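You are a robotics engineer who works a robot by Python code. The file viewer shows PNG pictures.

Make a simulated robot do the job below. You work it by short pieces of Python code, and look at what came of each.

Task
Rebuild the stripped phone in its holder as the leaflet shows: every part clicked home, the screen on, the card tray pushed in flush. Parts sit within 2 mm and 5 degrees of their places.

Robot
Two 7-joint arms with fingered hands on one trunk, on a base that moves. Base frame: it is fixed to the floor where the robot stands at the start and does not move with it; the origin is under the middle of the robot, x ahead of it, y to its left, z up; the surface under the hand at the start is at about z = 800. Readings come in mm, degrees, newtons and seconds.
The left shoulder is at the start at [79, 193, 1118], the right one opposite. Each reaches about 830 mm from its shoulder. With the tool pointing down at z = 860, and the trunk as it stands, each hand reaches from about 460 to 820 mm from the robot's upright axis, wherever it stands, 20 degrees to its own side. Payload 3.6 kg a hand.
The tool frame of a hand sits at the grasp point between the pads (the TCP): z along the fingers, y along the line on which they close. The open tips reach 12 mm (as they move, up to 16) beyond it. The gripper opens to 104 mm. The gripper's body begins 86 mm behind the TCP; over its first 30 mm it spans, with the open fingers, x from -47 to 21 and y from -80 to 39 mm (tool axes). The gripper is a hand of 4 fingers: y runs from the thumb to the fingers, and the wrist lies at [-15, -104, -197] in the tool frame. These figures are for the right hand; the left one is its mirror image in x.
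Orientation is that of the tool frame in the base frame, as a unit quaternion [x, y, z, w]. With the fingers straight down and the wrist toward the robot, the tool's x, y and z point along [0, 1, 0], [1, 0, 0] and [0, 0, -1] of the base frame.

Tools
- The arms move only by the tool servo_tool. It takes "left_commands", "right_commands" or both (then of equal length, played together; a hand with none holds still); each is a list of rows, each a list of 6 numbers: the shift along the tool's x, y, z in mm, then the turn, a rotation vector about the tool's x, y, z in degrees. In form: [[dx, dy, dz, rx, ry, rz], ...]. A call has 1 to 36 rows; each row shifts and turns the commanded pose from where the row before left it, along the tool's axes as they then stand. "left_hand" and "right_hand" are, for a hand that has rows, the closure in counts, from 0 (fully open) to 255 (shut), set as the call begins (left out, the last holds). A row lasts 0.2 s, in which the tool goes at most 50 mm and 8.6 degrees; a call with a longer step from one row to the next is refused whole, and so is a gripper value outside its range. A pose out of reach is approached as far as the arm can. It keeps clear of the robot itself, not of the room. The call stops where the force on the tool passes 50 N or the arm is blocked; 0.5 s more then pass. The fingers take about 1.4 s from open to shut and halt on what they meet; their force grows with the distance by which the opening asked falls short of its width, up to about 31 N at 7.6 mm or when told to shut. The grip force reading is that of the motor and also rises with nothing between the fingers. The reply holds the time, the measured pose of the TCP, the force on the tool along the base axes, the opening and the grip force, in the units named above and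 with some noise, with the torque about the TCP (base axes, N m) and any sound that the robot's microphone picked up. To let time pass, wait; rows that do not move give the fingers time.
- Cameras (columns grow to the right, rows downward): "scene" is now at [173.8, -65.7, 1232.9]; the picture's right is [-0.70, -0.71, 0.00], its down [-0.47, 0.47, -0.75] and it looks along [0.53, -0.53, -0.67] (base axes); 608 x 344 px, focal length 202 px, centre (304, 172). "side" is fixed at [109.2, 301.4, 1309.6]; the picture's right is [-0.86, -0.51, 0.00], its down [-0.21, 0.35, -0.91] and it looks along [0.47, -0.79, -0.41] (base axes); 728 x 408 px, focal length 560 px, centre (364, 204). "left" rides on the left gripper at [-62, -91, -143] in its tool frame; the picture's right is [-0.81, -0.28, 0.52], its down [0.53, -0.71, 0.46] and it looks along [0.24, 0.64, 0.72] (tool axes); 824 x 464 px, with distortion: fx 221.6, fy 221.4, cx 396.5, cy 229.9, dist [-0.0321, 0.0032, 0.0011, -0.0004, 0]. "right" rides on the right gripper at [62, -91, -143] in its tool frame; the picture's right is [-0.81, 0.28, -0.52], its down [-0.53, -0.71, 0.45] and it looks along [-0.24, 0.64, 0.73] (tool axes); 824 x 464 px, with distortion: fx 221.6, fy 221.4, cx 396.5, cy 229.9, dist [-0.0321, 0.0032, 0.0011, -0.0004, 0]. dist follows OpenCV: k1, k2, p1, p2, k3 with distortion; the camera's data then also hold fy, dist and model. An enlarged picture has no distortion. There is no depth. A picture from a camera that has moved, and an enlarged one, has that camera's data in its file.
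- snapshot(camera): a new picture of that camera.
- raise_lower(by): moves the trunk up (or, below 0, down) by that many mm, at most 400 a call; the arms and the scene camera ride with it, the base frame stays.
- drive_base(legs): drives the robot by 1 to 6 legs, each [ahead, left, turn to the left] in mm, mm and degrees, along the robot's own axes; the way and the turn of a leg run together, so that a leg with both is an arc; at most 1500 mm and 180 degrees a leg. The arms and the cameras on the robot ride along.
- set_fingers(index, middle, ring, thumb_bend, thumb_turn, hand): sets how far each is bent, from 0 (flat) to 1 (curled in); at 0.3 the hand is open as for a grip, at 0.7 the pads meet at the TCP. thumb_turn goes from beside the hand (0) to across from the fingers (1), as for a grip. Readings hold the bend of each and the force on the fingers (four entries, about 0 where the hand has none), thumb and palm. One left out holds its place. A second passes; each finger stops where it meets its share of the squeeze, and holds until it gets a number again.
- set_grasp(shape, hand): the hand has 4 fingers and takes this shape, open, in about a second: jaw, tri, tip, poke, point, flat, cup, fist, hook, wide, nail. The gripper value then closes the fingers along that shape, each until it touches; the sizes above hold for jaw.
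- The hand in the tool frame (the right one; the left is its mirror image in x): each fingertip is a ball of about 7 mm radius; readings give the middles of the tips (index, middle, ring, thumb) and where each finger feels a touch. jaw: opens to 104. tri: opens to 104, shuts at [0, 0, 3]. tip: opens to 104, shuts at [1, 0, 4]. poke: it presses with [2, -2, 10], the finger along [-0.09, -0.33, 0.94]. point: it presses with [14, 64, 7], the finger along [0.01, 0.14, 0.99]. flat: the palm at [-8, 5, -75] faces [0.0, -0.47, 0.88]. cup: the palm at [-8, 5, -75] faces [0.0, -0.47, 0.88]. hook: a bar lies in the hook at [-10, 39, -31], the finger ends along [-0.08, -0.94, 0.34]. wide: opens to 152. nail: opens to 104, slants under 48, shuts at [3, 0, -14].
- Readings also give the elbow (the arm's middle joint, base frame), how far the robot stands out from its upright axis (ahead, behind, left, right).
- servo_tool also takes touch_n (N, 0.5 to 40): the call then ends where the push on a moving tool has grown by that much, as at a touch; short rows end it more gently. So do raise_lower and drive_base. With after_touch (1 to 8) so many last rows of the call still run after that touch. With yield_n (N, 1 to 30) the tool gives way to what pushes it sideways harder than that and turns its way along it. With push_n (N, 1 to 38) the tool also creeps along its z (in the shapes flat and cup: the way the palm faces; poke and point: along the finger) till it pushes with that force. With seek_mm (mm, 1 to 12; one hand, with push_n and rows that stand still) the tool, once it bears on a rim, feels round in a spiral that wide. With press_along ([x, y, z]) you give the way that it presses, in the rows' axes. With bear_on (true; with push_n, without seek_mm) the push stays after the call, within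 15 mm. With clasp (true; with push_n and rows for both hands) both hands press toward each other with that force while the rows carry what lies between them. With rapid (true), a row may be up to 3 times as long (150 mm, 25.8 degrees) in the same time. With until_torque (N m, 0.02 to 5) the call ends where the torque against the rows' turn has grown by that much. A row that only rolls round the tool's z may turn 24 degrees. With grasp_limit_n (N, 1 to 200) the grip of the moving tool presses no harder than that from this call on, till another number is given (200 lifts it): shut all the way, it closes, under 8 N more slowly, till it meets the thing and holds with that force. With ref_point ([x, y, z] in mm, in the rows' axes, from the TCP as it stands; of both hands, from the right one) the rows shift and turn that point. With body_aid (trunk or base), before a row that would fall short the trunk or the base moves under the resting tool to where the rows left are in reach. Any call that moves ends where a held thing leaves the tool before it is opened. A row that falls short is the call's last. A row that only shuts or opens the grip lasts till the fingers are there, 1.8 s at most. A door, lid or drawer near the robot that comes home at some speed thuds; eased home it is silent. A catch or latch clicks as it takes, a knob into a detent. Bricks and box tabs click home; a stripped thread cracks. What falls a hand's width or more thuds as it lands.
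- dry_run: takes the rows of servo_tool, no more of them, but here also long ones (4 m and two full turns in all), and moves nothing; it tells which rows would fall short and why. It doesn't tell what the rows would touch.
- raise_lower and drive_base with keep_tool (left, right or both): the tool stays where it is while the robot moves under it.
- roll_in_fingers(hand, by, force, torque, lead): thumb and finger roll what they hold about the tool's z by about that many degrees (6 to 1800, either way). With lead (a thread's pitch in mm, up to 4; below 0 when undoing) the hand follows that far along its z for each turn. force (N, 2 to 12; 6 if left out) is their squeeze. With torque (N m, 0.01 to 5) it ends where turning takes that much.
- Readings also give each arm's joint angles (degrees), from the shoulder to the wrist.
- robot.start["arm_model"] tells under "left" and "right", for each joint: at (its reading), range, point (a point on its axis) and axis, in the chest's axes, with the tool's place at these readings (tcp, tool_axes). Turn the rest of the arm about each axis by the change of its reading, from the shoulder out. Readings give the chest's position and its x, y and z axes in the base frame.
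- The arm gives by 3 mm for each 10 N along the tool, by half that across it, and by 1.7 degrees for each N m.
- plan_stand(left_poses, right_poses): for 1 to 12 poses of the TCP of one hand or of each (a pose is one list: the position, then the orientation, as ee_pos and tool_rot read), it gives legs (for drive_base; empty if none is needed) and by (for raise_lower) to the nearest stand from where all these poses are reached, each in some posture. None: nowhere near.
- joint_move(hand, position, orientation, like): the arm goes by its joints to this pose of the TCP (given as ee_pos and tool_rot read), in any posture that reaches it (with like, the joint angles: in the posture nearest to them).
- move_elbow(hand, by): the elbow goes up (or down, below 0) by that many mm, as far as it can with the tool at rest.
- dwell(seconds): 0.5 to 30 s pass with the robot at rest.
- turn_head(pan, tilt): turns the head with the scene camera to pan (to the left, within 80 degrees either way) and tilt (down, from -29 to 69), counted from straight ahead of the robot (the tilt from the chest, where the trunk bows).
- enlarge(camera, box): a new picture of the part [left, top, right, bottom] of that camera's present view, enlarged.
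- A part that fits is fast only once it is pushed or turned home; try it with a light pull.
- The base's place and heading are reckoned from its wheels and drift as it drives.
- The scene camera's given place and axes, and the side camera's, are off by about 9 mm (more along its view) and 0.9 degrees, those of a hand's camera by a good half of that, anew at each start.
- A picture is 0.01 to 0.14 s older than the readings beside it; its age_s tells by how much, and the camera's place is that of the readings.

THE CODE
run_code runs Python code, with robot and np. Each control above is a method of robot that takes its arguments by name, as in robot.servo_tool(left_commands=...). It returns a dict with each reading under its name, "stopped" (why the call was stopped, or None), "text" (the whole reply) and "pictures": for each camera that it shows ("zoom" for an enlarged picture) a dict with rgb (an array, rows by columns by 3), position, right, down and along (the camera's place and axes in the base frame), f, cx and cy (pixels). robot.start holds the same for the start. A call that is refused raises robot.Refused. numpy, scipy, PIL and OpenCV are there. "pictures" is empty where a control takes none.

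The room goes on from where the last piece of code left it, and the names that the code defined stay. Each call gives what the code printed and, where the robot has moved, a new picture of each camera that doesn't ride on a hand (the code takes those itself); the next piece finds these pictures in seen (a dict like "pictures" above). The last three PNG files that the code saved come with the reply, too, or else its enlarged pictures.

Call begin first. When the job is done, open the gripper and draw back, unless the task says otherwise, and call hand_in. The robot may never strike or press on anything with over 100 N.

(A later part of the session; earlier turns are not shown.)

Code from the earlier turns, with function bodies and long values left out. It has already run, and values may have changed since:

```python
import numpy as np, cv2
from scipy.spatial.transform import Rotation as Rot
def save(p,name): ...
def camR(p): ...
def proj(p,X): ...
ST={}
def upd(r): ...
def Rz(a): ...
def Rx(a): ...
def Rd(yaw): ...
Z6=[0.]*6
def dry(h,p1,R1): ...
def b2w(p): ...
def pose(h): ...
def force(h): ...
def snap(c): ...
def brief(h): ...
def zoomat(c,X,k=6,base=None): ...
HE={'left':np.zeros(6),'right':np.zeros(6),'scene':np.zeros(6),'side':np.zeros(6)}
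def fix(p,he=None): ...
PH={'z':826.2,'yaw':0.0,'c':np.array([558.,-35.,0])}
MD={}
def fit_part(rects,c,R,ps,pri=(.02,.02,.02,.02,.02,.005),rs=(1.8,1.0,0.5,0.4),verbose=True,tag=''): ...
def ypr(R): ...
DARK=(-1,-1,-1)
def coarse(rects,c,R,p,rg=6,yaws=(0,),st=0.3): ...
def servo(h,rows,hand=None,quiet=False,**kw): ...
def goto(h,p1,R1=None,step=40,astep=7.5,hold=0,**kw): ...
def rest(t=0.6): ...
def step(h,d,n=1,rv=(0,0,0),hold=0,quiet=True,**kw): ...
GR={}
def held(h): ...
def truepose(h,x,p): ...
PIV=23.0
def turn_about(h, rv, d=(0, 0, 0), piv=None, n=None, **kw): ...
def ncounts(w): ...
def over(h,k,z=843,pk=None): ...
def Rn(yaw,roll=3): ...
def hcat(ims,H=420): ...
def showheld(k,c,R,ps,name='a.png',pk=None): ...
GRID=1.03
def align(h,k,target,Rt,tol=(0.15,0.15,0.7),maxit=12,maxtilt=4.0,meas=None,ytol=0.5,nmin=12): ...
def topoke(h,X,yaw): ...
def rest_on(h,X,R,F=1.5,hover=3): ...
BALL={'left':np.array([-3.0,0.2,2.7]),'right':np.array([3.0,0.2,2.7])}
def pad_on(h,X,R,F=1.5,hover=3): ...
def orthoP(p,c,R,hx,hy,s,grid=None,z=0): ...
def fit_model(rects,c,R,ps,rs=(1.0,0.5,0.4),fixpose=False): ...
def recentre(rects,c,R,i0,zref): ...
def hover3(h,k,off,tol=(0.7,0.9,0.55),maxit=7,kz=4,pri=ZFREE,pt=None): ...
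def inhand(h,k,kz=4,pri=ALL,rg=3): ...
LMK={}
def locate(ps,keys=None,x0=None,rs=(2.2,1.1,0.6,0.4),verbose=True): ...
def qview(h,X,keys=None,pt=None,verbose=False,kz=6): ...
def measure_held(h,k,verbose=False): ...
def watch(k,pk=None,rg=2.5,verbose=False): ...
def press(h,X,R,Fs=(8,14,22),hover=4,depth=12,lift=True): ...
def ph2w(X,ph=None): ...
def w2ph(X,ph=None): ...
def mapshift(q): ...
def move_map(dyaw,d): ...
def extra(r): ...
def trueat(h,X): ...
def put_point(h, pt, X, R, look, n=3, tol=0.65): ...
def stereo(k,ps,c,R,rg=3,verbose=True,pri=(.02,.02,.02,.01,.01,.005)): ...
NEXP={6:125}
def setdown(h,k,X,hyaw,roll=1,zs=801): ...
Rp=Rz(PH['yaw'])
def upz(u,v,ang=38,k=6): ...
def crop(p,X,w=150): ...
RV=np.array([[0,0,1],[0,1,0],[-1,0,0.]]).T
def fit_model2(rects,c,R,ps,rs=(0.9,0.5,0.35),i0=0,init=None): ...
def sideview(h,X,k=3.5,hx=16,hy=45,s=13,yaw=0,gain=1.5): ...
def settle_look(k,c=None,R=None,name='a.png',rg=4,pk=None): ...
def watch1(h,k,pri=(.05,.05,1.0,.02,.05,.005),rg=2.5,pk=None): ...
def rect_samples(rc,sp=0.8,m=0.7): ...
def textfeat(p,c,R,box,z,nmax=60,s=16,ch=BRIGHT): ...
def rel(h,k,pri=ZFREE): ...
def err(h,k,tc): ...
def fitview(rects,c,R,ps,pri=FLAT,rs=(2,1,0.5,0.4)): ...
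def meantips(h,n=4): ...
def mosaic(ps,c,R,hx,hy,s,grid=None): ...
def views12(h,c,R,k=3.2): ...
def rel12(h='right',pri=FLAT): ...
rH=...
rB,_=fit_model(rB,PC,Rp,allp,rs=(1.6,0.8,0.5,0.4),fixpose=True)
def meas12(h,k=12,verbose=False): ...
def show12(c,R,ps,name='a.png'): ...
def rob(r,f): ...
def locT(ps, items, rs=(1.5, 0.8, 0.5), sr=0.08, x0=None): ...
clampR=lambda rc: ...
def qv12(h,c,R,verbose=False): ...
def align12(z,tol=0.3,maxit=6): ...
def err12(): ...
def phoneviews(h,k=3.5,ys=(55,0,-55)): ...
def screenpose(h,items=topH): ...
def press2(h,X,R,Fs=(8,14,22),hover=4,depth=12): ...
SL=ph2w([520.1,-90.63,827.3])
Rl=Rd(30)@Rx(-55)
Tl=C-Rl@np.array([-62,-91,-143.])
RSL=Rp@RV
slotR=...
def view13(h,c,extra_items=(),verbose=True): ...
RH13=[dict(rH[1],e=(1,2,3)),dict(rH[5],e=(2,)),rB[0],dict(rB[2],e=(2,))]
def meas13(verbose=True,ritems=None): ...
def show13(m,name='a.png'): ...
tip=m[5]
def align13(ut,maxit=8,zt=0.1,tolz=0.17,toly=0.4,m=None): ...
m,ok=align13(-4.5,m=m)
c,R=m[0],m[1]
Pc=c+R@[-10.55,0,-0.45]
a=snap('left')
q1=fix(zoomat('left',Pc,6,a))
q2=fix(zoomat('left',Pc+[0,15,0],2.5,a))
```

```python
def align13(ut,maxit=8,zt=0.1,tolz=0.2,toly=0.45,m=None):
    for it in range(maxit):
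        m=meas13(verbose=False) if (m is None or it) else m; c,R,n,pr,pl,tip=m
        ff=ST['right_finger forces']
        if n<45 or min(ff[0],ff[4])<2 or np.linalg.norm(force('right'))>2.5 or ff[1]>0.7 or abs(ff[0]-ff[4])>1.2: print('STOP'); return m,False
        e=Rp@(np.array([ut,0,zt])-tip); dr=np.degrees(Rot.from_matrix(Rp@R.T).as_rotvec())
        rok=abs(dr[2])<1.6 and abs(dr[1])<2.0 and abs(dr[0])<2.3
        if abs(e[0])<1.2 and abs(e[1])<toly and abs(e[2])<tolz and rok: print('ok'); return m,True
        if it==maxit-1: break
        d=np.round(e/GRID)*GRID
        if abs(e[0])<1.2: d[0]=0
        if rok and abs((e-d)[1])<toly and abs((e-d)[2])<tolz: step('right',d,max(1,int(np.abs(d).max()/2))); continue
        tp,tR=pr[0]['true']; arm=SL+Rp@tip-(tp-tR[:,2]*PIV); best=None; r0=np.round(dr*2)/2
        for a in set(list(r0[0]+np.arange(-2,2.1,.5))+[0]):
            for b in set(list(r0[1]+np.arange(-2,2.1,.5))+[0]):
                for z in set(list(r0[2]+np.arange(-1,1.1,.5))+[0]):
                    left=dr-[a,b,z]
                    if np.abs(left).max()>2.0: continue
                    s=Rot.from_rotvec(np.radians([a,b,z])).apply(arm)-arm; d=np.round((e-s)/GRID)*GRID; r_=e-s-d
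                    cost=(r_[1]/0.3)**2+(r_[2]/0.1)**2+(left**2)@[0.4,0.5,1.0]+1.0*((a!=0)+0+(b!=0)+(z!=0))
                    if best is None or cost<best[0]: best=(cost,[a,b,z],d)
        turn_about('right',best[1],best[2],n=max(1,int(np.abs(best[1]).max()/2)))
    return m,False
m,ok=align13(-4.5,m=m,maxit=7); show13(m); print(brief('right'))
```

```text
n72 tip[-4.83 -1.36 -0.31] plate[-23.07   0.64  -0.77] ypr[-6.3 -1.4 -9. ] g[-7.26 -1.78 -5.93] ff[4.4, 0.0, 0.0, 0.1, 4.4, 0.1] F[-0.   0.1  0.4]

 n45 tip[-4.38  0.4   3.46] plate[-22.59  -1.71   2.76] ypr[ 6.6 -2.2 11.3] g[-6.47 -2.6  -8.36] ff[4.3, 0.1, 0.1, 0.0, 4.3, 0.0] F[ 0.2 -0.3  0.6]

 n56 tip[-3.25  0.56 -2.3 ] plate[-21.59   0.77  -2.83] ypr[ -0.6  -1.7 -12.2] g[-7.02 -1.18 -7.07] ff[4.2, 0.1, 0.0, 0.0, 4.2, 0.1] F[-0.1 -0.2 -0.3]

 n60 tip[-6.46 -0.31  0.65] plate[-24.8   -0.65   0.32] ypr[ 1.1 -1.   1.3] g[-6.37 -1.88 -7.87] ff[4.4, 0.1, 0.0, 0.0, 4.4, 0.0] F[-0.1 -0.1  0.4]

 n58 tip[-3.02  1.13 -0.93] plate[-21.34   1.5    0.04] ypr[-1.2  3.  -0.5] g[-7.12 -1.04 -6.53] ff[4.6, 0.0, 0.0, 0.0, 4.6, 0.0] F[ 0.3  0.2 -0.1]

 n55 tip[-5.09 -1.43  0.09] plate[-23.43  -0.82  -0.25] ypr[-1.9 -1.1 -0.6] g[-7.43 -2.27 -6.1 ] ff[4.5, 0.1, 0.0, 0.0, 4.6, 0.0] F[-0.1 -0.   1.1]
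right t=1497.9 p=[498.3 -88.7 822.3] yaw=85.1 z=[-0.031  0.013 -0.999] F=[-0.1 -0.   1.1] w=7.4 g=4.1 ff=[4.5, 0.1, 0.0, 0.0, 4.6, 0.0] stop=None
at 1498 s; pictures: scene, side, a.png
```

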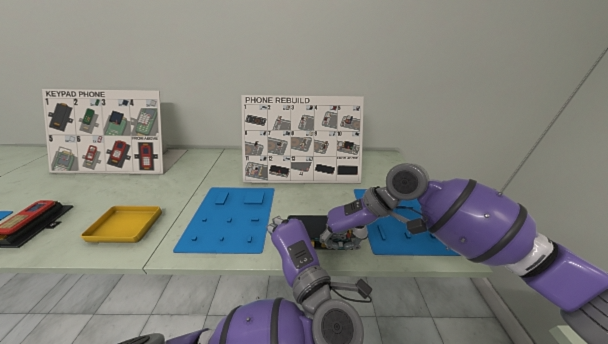

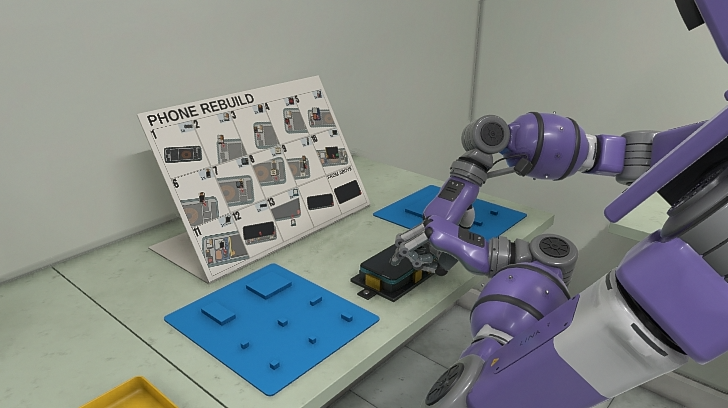

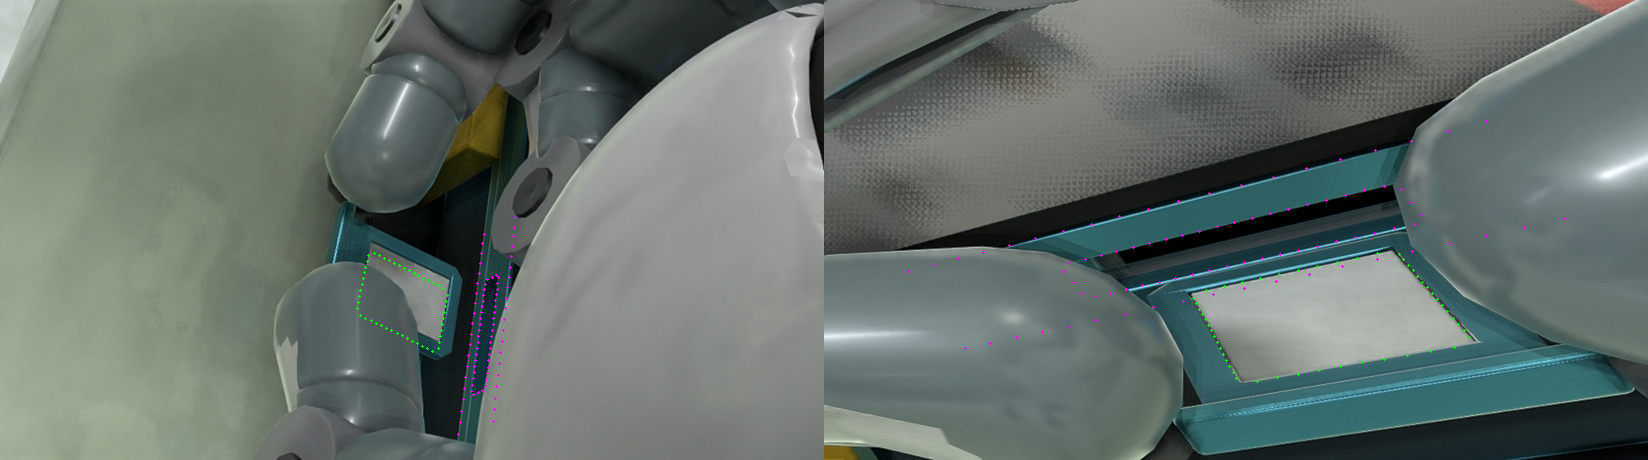

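```python
def meas13(verbose=False,ritems=None):
    rest(0.5); c,R=held('right')
    pr=view13('right',c,[(RH13,)+LMK['H']] if ritems is None else ritems,verbose); pl=view13('left',c,(),verbose)
    tp,tR=pr[0]['true']; c=tp+tR@GR['right'][0]; R=tR@GR['right'][1]; rc=MD[13]['rects']
    best=None
    for dR in(np.eye(3),Rx(8),Rx(-8),Rz(5),Rz(-5)):
        R1=dR@R
        cl=coarse(rc,c,R1,pl[0],4,(0,),0.25)[0]; cl,Rl_,nl=fit_part(rc,cl,R1,[pl[0]],pri=(.3,.02,.02,.003,.003,.003),rs=(0.9,0.5,0.4),verbose=False)
        if best is None or nl>best[2]: best=(cl,Rl_,nl)
        if nl>=46: break
    cl,Rl_,nl=best
    cr=coarse(rc,c,Rl_,pr[0],3,(0,),0.25)[0]; cr,_,nr=fit_part(rc,cr,Rl_,[pr[0]],pri=(.01,.01,100,100,100,100),rs=(0.7,0.4),verbose=False)
    # the right ray meets the plane of the left ray (left camera free sideways)
    dl=cl-pl[0]['position']; nrm=np.cross(dl,Rp[:,1]); dr_=cr-pr[0]['position']; X=pr[0]['position']+dr_*((cl-pr[0]['position'])@nrm)/(dr_@nrm)
    s=((X-pl[0]['position'])@Rp[:,0])/(dl@Rp[:,0]); dv=(X-pl[0]['position']-dl*s)@Rp[:,1]
    ql=dict(pl[0]); ql['position']=ql['position']+dv*Rp[:,1]
    c2,R2,n=fit_part(rc,X,Rl_,[pr[0],ql],pri=(.01,.01,.01,.003,.003,.003),rs=(0.6,0.4,0.4),verbose=False); pl=[ql]
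    if n>=40: GR['right']=(tR.T@(c2-tp),tR.T@R2)
    tip=Rp.T@(c2+R2@[7.8,0,-0.45]-SL); pl_=Rp.T@(c2+R2@[-10.55,0,-0.45]-SL)
    print(f' n{n}({nl},{nr}) dv{dv:.1f} tip{np.round(tip,2)} plate{np.round(pl_,2)} ypr{np.round(ypr(Rp.T@R2),1)} g{np.round(GR["right"][0],1)} ff{ST["right_finger forces"]} F{np.round(force("right"),1)}')
    return c2,R2,n,pr,pl,tip
def good13(m,tz=0.4):
    c,R,n,pr,pl,tip=m; y,p_,r_=ypr(Rp.T@R)
    return n>=45 and abs(tip[2]-0.1)<tz and abs(tip[1])<1.0 and abs(y)<4 and abs(r_)<3.5 and abs(p_)<4
m=meas13()
for d in(2.06,2.06):
    if not good13(m): break
    step('right',[d,0,0],4); m=meas13()
show13(m)
```

```text
n76(48,33) dv1.3 tip[-4.97  0.11  0.14] plate[-23.31   0.46  -0.2 ] ypr[-1.1 -1.1 -0.4] g[-7.3 -0.9 -6.1] ff[4.5, 0.1, 0.0, 0.1, 4.6, 0.0] F[0.2 0.3 0.1]
 n79(50,32) dv1.4 tip[-2.97 -0.64  0.18] plate[-21.32  -0.44  -0.17] ypr[-0.6 -1.1 -0. ] g[-7.3 -1.  -6.2] ff[4.6, 0.0, 0.0, 0.0, 4.6, 0.0] F[0.1 0.1 0. ]
 n83(50,29) dv2.3 tip[ 0.74  0.66 -0.29] plate[-17.61   0.95  -0.74] ypr[-0.9 -1.4  0.1] g[-8.5  0.3 -4. ] ff[4.6, 0.0, 0.0, 0.0, 4.6, 0.1] F[-0.2  0.5 -0.1]
at 1501 s; pictures: scene, side, a.png
```

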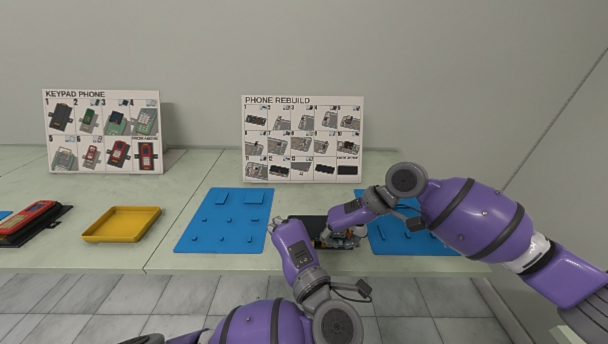

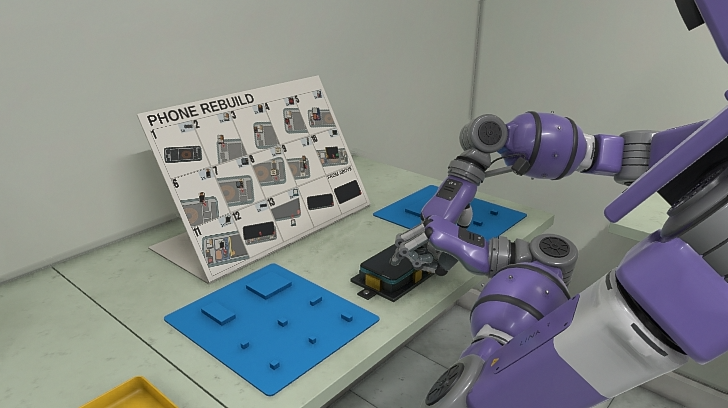

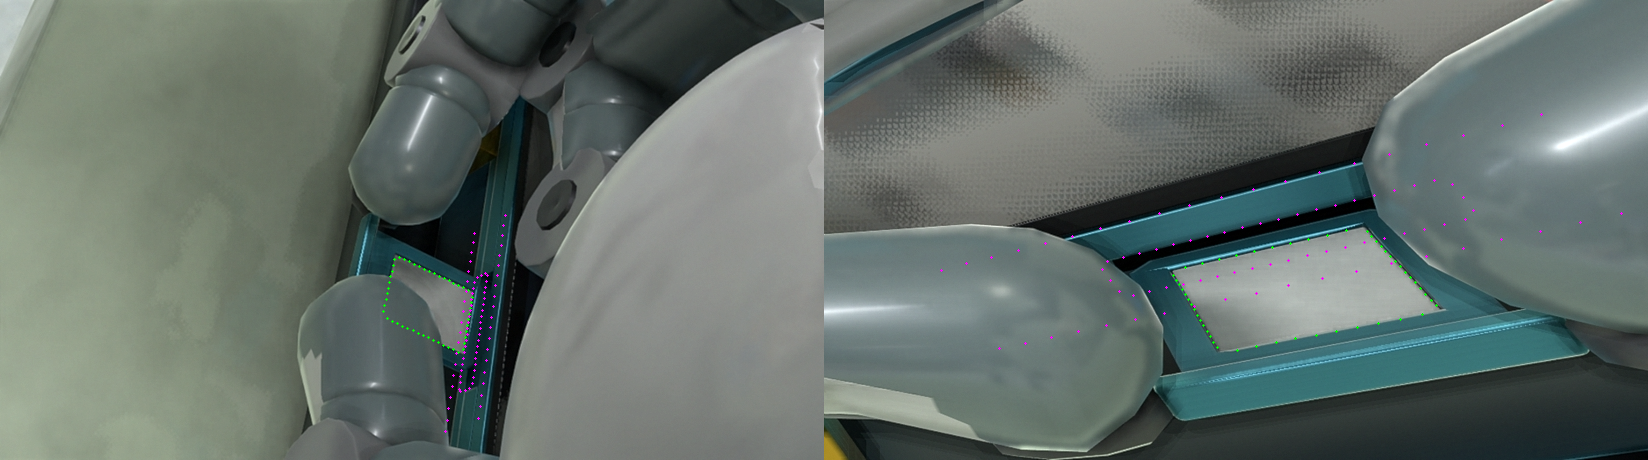

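```python
slotRR=[dict(slotR[0],e=(1,3)),{'r':[-3.2,3.85,-18,24],'z':0,'ch':(-1,1,0.8),'e':(1,),'m':0.5,'thr':5},{'r':[-3.2,3.85,8,26],'z':0,'ch':(-1,1,0.8),'e':(0,),'m':0.5,'thr':4}]
slotRL=[{'r':[-1.45,1.45,-6,6],'z':0,'ch':DARK,'m':0.5,'thr':5,'w':2,'e':(1,)},{'r':[-3.2,3.85,-8,10],'z':0,'ch':(-1,1,0.8),'e':(1,),'m':0.5,'thr':5}]
def view13(h,c,extra_items=(),verbose=True):
    a=snap(h); mid=(c+SL)/2; ps=[zoomat(h,mid,6,a)]
    if h=='right': ps.append(zoomat(h,SL+[5,-20,-8],3,a))
    items=[(slotRR if h=='right' else slotRL,SL,RSL)]+list(extra_items); best=None
    for o in([[0,0,0],[1,0,0],[-1,0,0],[2,0,0],[-2,0,0]] if h=='right' else [[0,0,0],[0,0,1]]):
        try: x,inl,n=locT(ps,items,rs=(1.1,0.6,0.4),x0=np.r_[camR(ps[0])@o,0,0,0])
        except Exception: continue
        if best is None or inl>best[1]*1.03: best=(x,inl,n)
    x,inl,n=best
    if verbose: print(' ',h,'inl',inl,n,'dW',np.round(camR(ps[0]).T@x[:3],2),end='')
    out=[fix(p,HE[h]+x) for p in ps]; out[0]['true']=truepose(h,x,ps[0]); return out
GR['right']=(np.array([-7.3,-1.0,-6.2]),GR['right'][1])
m=meas13(True); show13(m)
```

```text
right inl 98 117 dW [-0.47  1.12 -0.58]  left inl 32 33 dW [ 0.32 -0.    0.71] n83(50,31) dv0.7 tip[-0.41 -0.26  0.11] plate[-18.76  -0.01  -0.23] ypr[-0.8 -1.1 -0.1] g[-7.3 -1.  -6.2] ff[4.6, 0.0, 0.1, 0.0, 4.5, 0.1] F[-0.4  0.7  0. ]
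at 1502 s; pictures: scene, side, a.png
```

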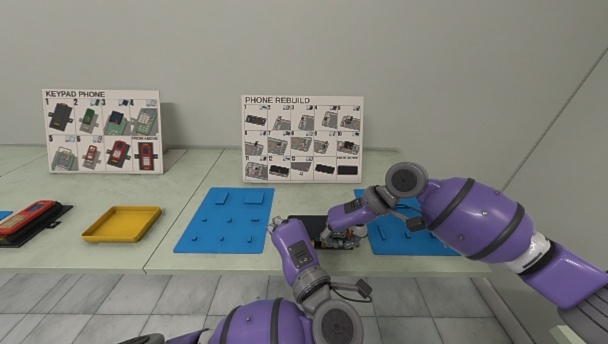

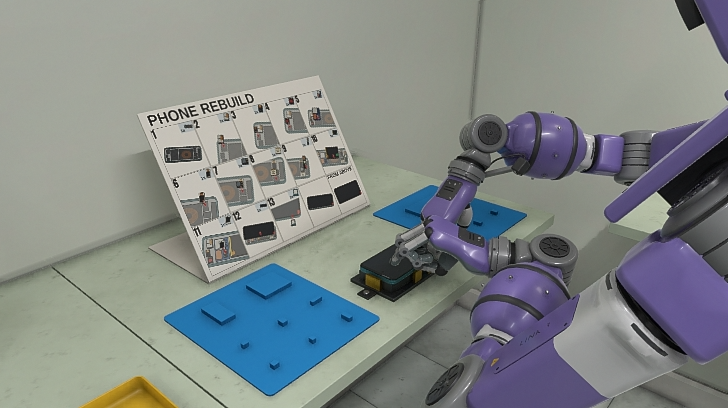

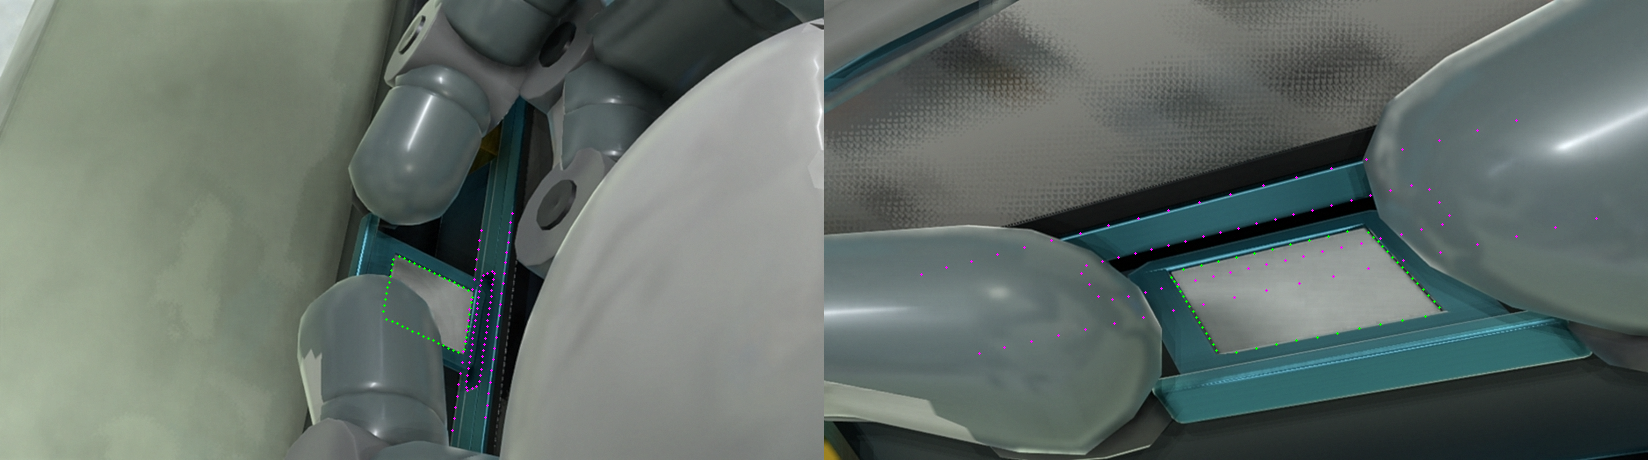

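```python
for d in(2.06,2.06):
    r=step('right',[d,0,0],4,touch_n=2.5); m=meas13(True)
    if r['stopped'] or not good13(m,0.5): break
show13(m)
```

```text
right inl 119 134 dW [ 0.78 -0.36 -0.83]  left inl 31 33 dW [ 0.37 -0.    0.73] n81(50,33) dv0.7 tip[ 1.54 -0.2  -0.83] plate[-16.81   0.01  -1.14] ypr[-0.7 -1.  -0. ] g[-7.3 -1.  -6.2] ff[4.5, 0.0, 0.0, 0.1, 4.7, 0.1] F[0.1 0.3 0.3]
at 1504 s; pictures: scene, side, a.png
```

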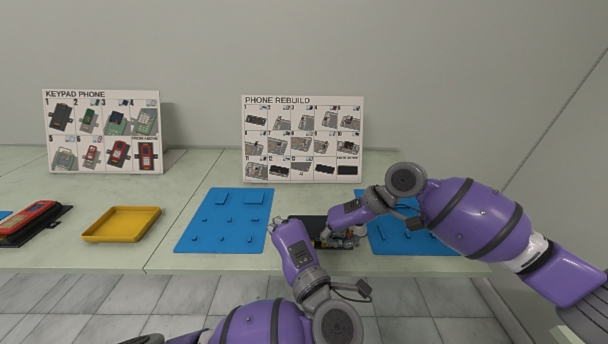

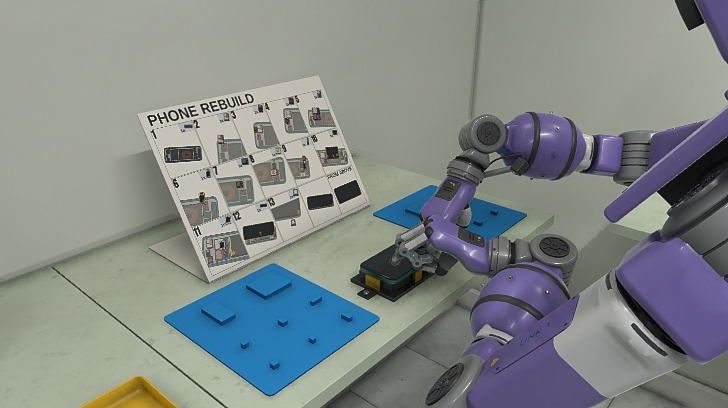

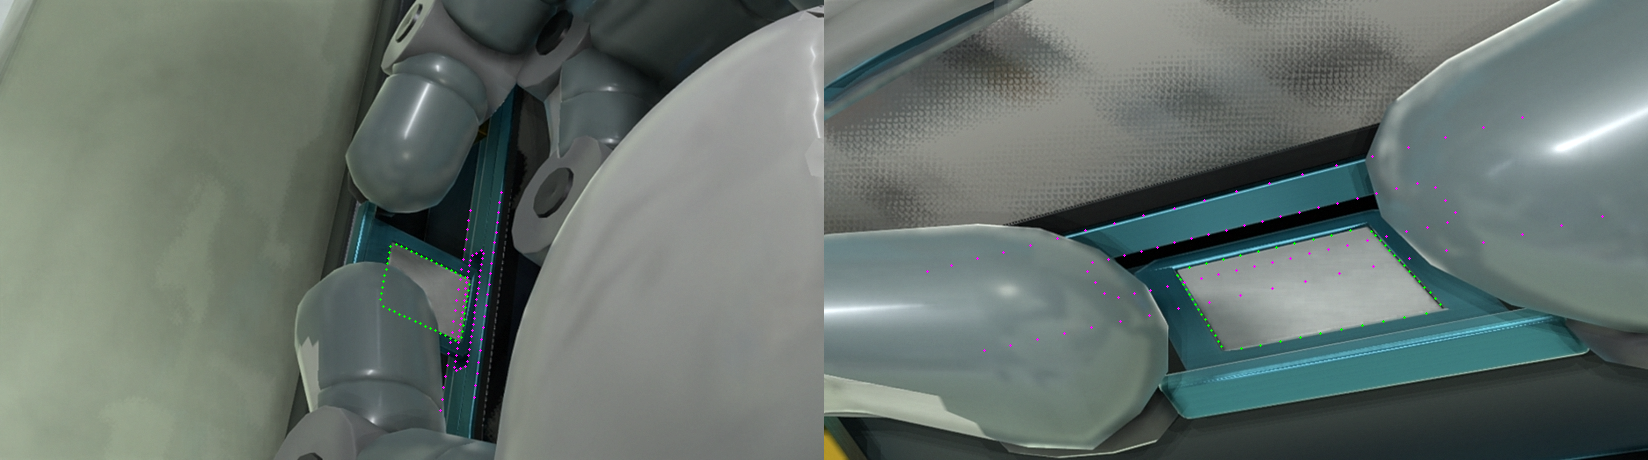

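```python
step('right',[0,0,0.7],1); m=meas13(True)
if m[5][2]<-0.4: step('right',[0,0,0.5],1); m=meas13(True)
for d in(2.06,2.06):
    if not good13(m,0.45): break
    r=step('right',[d,0,0],4,touch_n=2.5); m=meas13(True)
    if r['stopped']: break
show13(m)
```

```text
right inl 114 129 dW [ 0.37 -0.05 -0.36]  left inl 30 31 dW [ 0.32 -0.    0.72] n80(50,33) dv0.7 tip[ 1.54 -0.19  0.2 ] plate[-16.8   -0.01  -0.12] ypr[-0.6 -1.   0. ] g[-7.2 -1.1 -6.3] ff[4.6, 0.1, 0.1, 0.1, 4.6, 0.1] F[-0.1 -0.   0.3]
  right inl 96 110 dW [ 0.54 -0.67  0.35]  left inl 29 29 dW [ 0.34 -0.    0.72] n71(50,29) dv0.5 tip[ 2.2  -0.47  0.42] plate[-16.14  -0.09  -0.03] ypr[-1.2 -1.4 -0.4] g[-6.9 -1.2 -6.4] ff[4.6, 0.1, 0.0, 0.0, 4.7, 0.1] F[-0.6 -0.   0. ]
  right inl 70 93 dW [ 1.02 -0.1  -0.66]  left inl 28 28 dW [ 0.31 -0.    0.63] n67(44,25) dv1.6 tip[ 4.77  0.17 -1.26] plate[-13.57   0.47  -1.76] ypr[-1.  -1.6 -0.4] g[-6.4 -0.8 -5.6] ff[4.6, 0.0, 0.1, 0.0, 4.6, 0.0] F[ 0.   0.4 -0.2]
at 1508 s; pictures: scene, side, a.png
```

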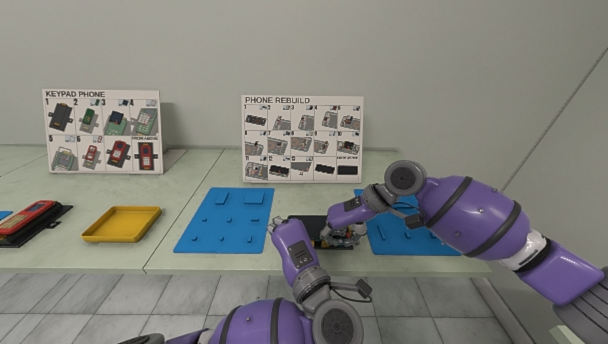

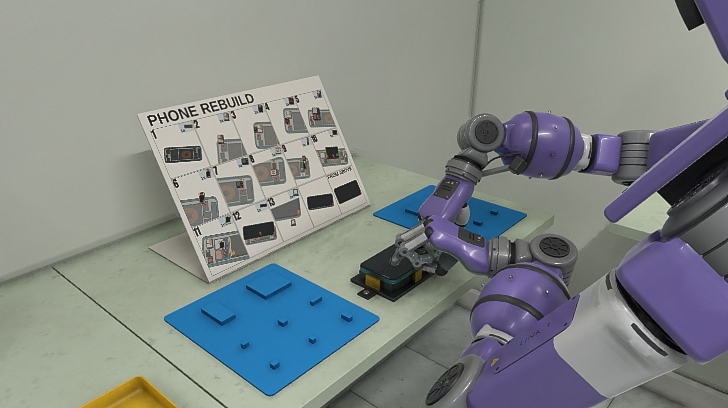

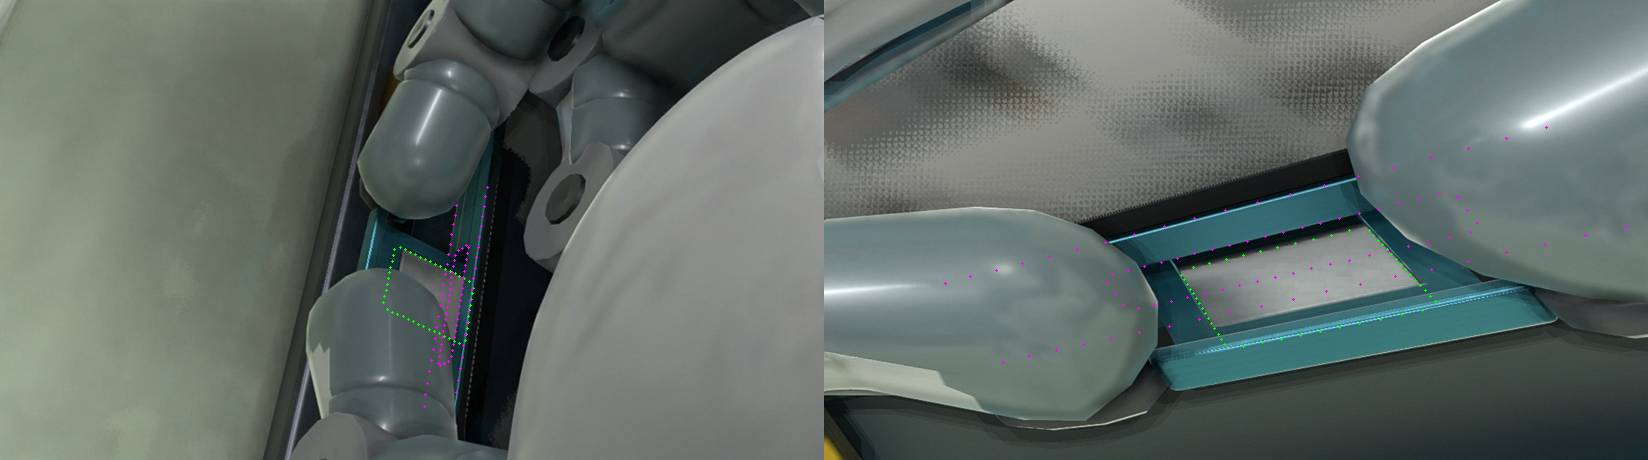

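```python
G13=(np.array([-7.25,-1.05,-6.25]),GR['right'][1])
def look13(name='a.png'):
    rest(0.5); pr=view13('right',SL+[-6,0,0],[(RH13,)+LMK['H']],False); pl=view13('left',SL+[-6,0,0],(),False)
    tp,tR=pr[0]['true']; c=tp+tR@G13[0]; R=tR@G13[1]
    print('tip if unslipped',np.round(Rp.T@(c+R@[7.8,0,-0.45]-SL),2),brief('right')); show13((c,R,0,pr,pl,None),name)
look13()
for d in(2.06,1.5):
    r=step('right',[d,0,0],4,touch_n=2.5); look13()
    if r['stopped']: break
```

```text
tip if unslipped [ 5.57 -0.17 -0.68] right t=1508.1 p=[509.9 -90.  820.6] yaw=85.1 z=[-0.031  0.013 -0.999] F=[0.3 0.1 0.5] w=7.4 g=4.1 ff=[4.7, 0.1, 0.0, 0.0, 4.6, 0.0] stop=None
tip if unslipped [ 7.84 -0.48 -0.71] right t=1509.8 p=[511.2 -90.3 821. ] yaw=85.1 z=[-0.031  0.013 -0.999] F=[0.1 0.4 0. ] w=7.4 g=4.6 ff=[4.7, 0.1, 0.0, 0.0, 4.7, 0.0] stop=None
tip if unslipped [ 9.56 -0.67 -1.63] right t=1511.6 p=[513.8 -90.3 821.2] yaw=85.1 z=[-0.033  0.012 -0.999] F=[-0.2 -0.   0. ] w=7.4 g=4.3 ff=[4.5, 0.1, 0.0, 0.1, 4.5, 0.1] stop=None
at 1512 s; pictures: scene, side, a.png
```

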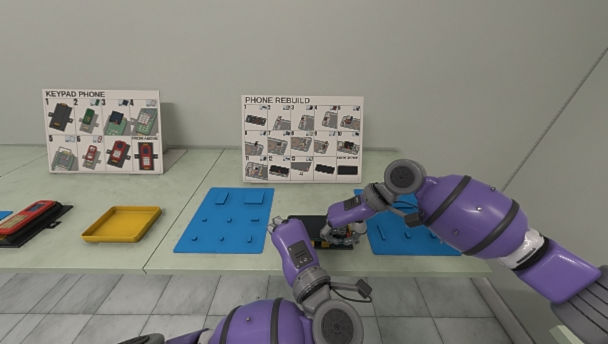

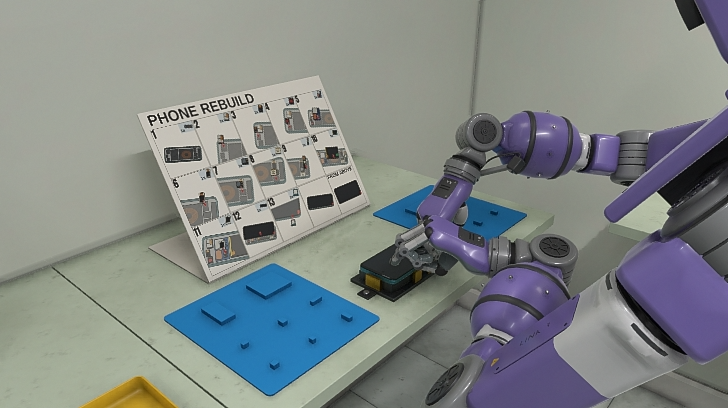

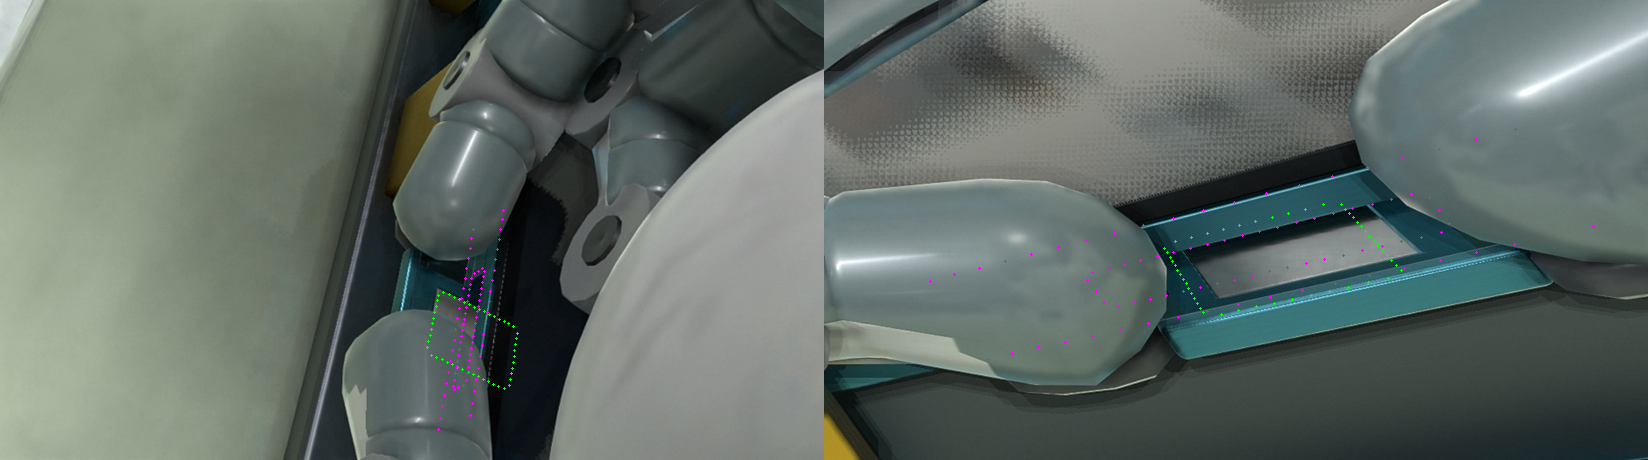

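```python
r=step('right',[1.03,0,0.3],3,touch_n=2.0); print(brief('right'))
servo('right',[Z6]*4,hand=ncounts(17),quiet=True); print(brief('right'))
step('right',[-12,0,2],4); step('right',[-8,-10,25],4); rest()
a=snap('left'); q=fix(zoomat('left',SL+[-3,0,0],6,a)); save(np.clip(q['rgb']*1.4,0,255),'a.png')
```

```text
right t=1512.4 p=[515.  -90.  822.6] yaw=85.1 z=[-0.033  0.012 -0.999] F=[-1.  -0.2  0.8] w=7.4 g=5.0 ff=[4.5, 0.0, 0.1, 0.1, 4.5, 0.0] stop=None
right t=1514.0 p=[515.1 -89.8 822.7] yaw=85.1 z=[-0.033  0.012 -0.999] F=[ 0.  -0.6  0.7] w=17.1 g=0.0 ff=[0.0, 0.1, 0.1, 0.0, 0.1, 0.0] stop=None
at 1517 s; pictures: scene, side, a.png
```

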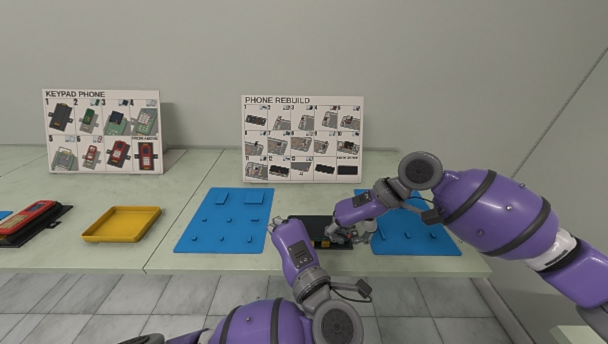

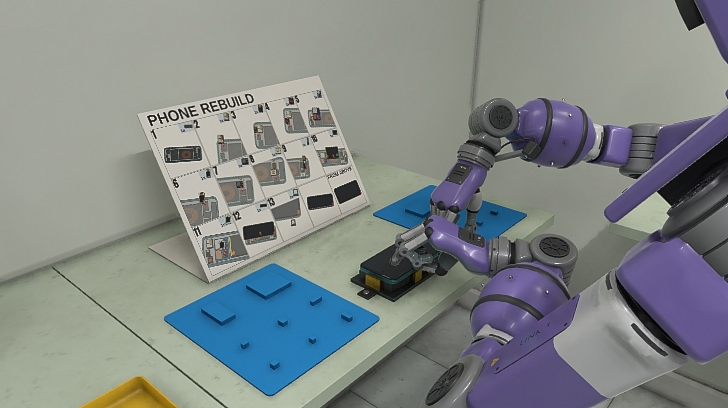

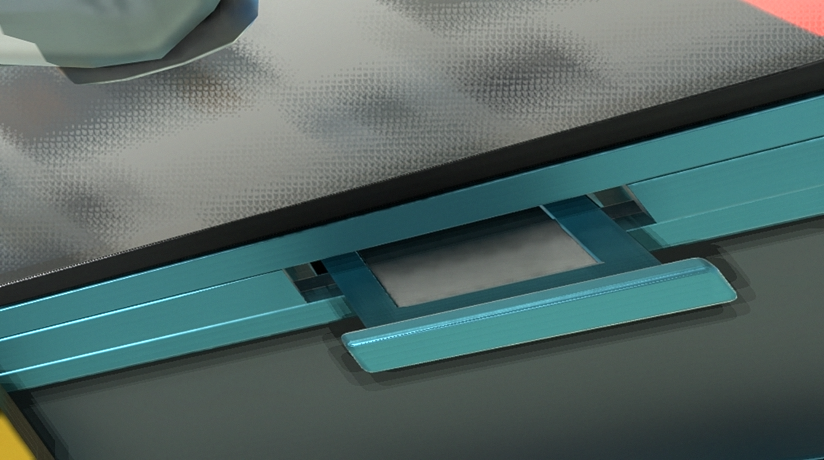

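```python
step('right',[0,-60,40],4)
goto('left',Tl+[0,20,15],Rl,step=12,quiet=True); goto('left',[560,90,885],Rd(0)@Rx(-35),step=20,astep=5,quiet=True); goto('left',[590,150,910],Rd(0),quiet=True)
goto('right',[500,-150,890],Rd(0),quiet=True)
upd(robot.set_grasp(shape='poke',hand='right')); rest(1.5); print(meantips('right',3))
Rpush=Rd(PH['yaw'])@Rx(-38)
print(dry('right',SL+[-22,0,0]-Rpush@BALL['right'],Rpush)[:100]); print(ST['chest position'],ST['trunk travel left (down, up)'])
```

```text
[[  2.    0.7   3.2]
 [ -9.4  -4.  -47. ]
 [-25.   -6.7 -54.8]
 [  5.5  -4.1 -40.8]]
every row is in reach
right fingertips at the last pose, as now bent (base frame): [[410.0, -518.0, 
[-0.9, -349.1, 1126.9] [-350.0, 186.0]
at 1530 s; pictures: scene, side
```

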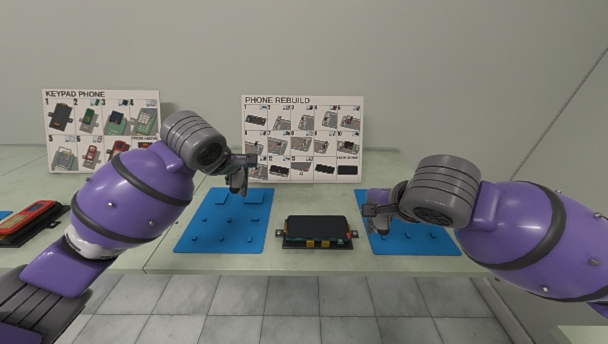

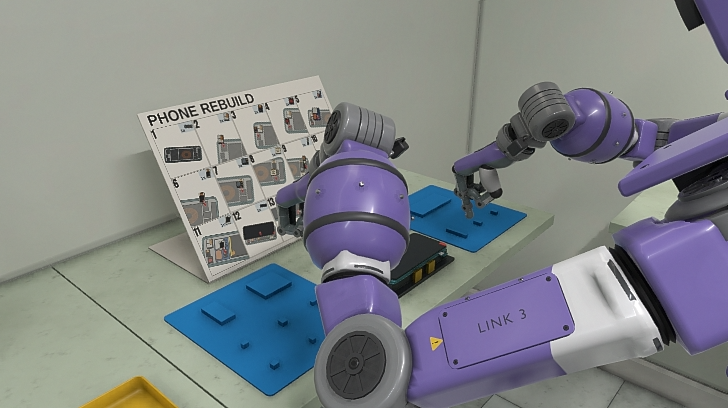

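```python
Rpush=Rd(PH['yaw'])@Rx(-27); BALL['right']=np.array([2.2,0.5,3.0])
T=SL+[-23,0,2.5]-Rpush@BALL['right']
goto('right',T+[0,0,30],Rpush,quiet=True,step=20); goto('right',T,Rpush,quiet=True,step=6,touch_n=3)
Rl2=Rd(-60)@Rx(-30); Tl2=np.array([495,70,950.])-Rl2@np.array([-62,-91,-143.]); print(Tl2,dry('left',Tl2,Rl2)[:150],ST['left_elbow'])
goto('left',Tl2+[0,40,25],Rl2,quiet=True,step=25); goto('left',Tl2,Rl2,quiet=True,step=15); rest(); print(brief('left'),b2w(ST['left_elbow']))
ql=fix(zoomat('left',SL+[-10,0,0],6)); qr=fix(zoomat('right',SL+[-8,0,0],6))
save(np.clip(np.hstack([ql['rgb'][:460],qr['rgb'][:460]])*1.4,0,255),'a.png')
```

```text
[623.848 -29.171 871.658] every row is in reach
left fingertips at the last pose, as now bent (base frame): [[543.0, -483.0, 868.0], [544.0, -452.0, 910.0], [557.0, -439.0, 914 [302.8, -61.3, 959.3]
left t=1537.3 p=[623.1 -28.  872.2] yaw=-59.6 z=[ 0.246 -0.434 -0.867] F=[-0.9 -0.5 -0.5] w=0.0 g=0.0 ff=[0.0, 0.1, 0.1, 0.0, 0.0, 0.0] stop=None [303.813 288.496 921.6  ]
at 1537 s; pictures: scene, side, a.png
```

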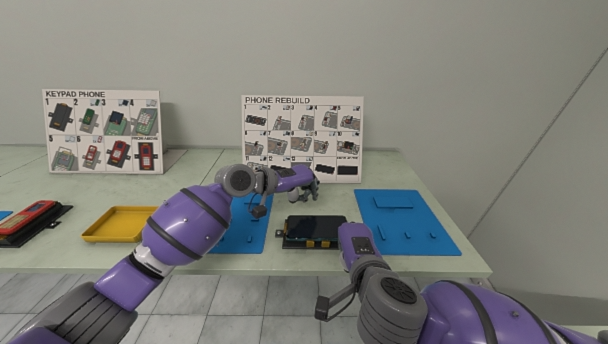

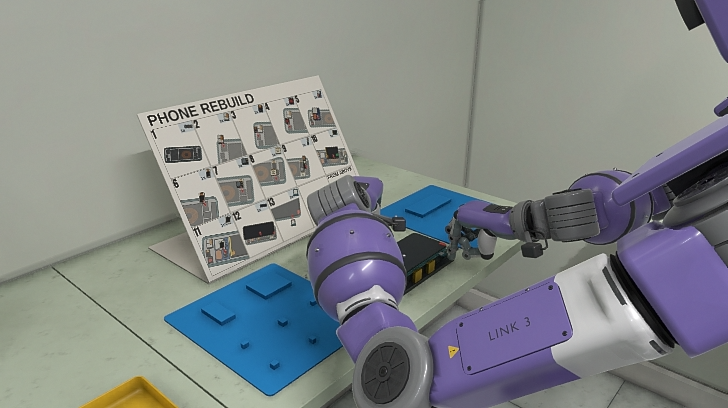

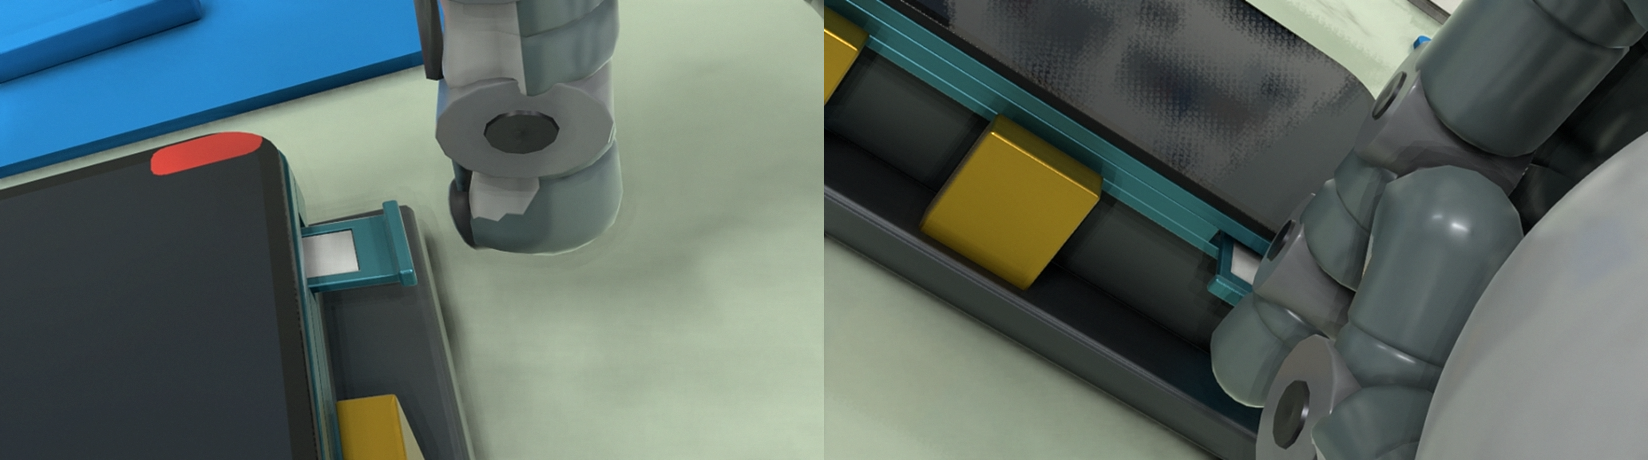

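```python
RPf=Rp@np.array([[0,0,1],[1,0,0],[0,1,0.]]).T
def prof(name='a.png',X=SL+np.array([-12,0,6])):
    q=fix(zoomat('left',X,5)); im=np.clip(orthoP(q,X,RPf,20,24,18,2).astype(float)*1.5,0,255); save(im,name); return q
q=prof(); tp,tR=pose('right'); print(tp+tR@BALL['right']-SL,brief('right'))
```

```text
[-23.777   0.269   2.037] right t=1537.3 p=[494.4 -92.3 831.8] yaw=0.0 z=[ 0.454 -0.008 -0.891] F=[ 0.4  0.2 -0.6] w=0.0 g=0.0 ff=[0.0, 0.1, 0.0, 0.1, 0.1, 0.0] stop=None
at 1537 s; pictures: a.png
```

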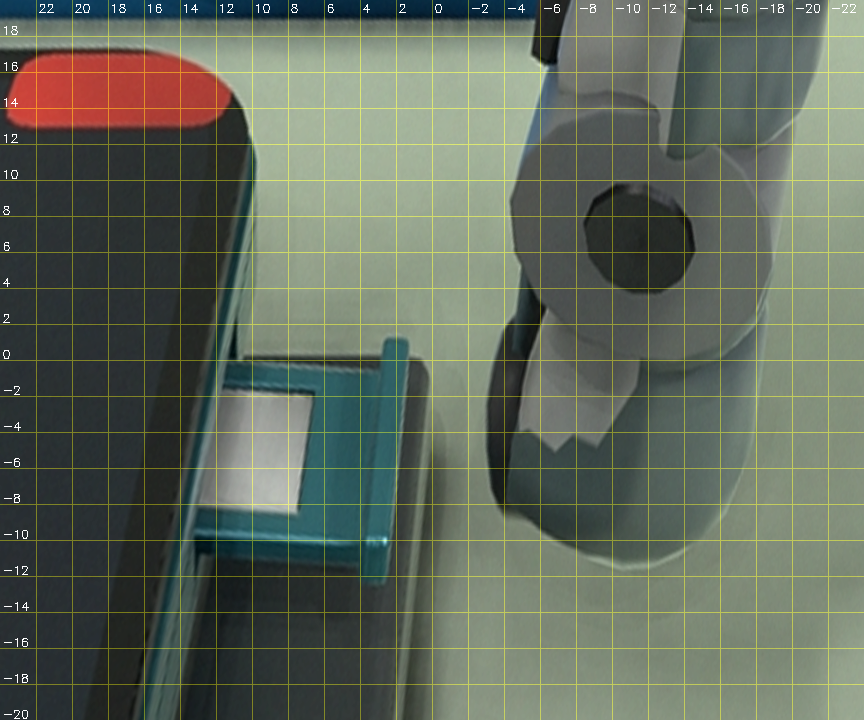

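```python
step('right',[0,0,-2.06],2)
r=step('right',[11.3,0,0],16,touch_n=3,quiet=False); rest(0.5); q=prof()
```

```text
right t=1541.5 p=[505.6 -92.9 830.2] yaw=0.0 z=[ 0.454 -0.008 -0.891] F=[ 0.2  0.7 -0.1] w=0.0 g=0.1 ff=[0.0, 0.1, 0.1, 0.0, 0.0, 0.0] stop=None
at 1542 s; pictures: scene, side, a.png
```

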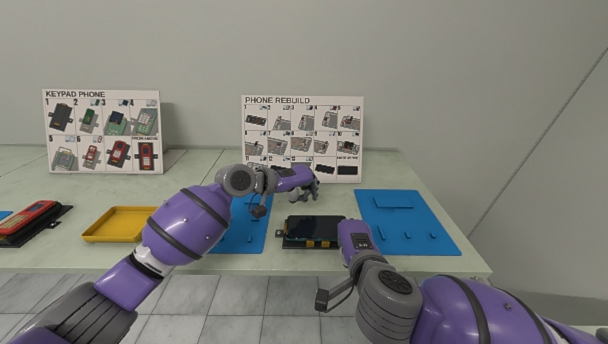

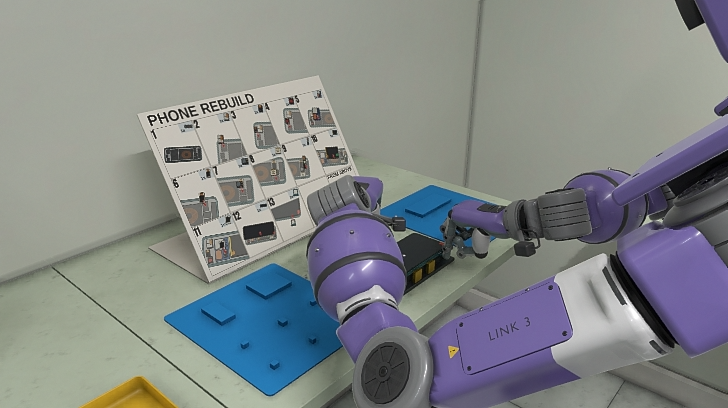

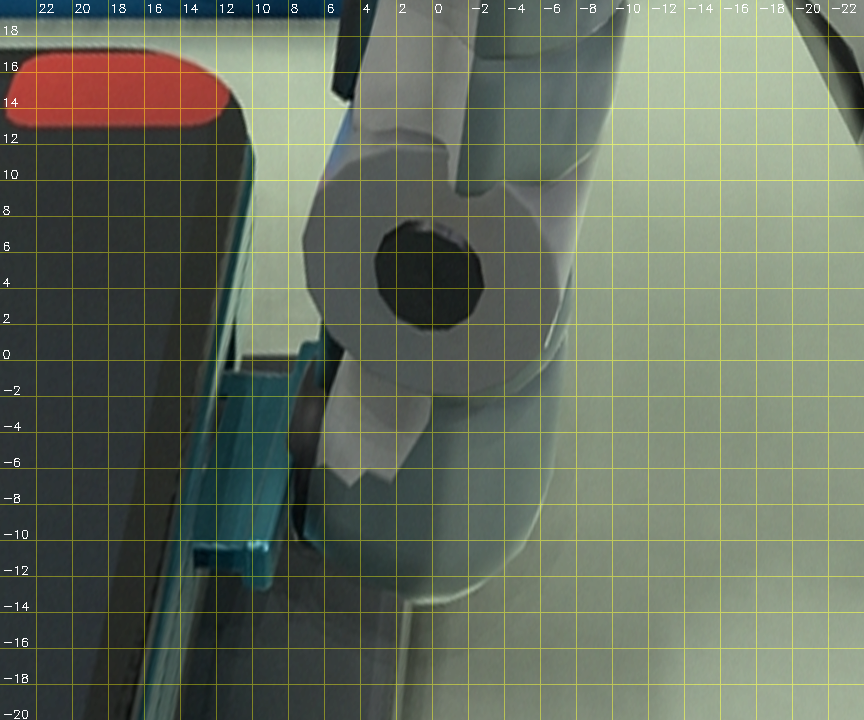

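```python
r=step('right',[8,0,0],20,touch_n=4,quiet=False); r2=rest(0.5); print(extra(r2)); q=prof()
```

```text
right t=1546.9 p=[512.4 -93.5 829.9] yaw=0.0 z=[ 0.454 -0.008 -0.891] F=[-4.2 -0.1 -0.5] w=0.0 g=0.1 ff=[4.4, 0.0, 0.1, 0.1, 0.1, 0.0] stop=stopped in row 20 (right hand): the force on the tool changed by as much as
at 1548 s; pictures: scene, side, a.png
```

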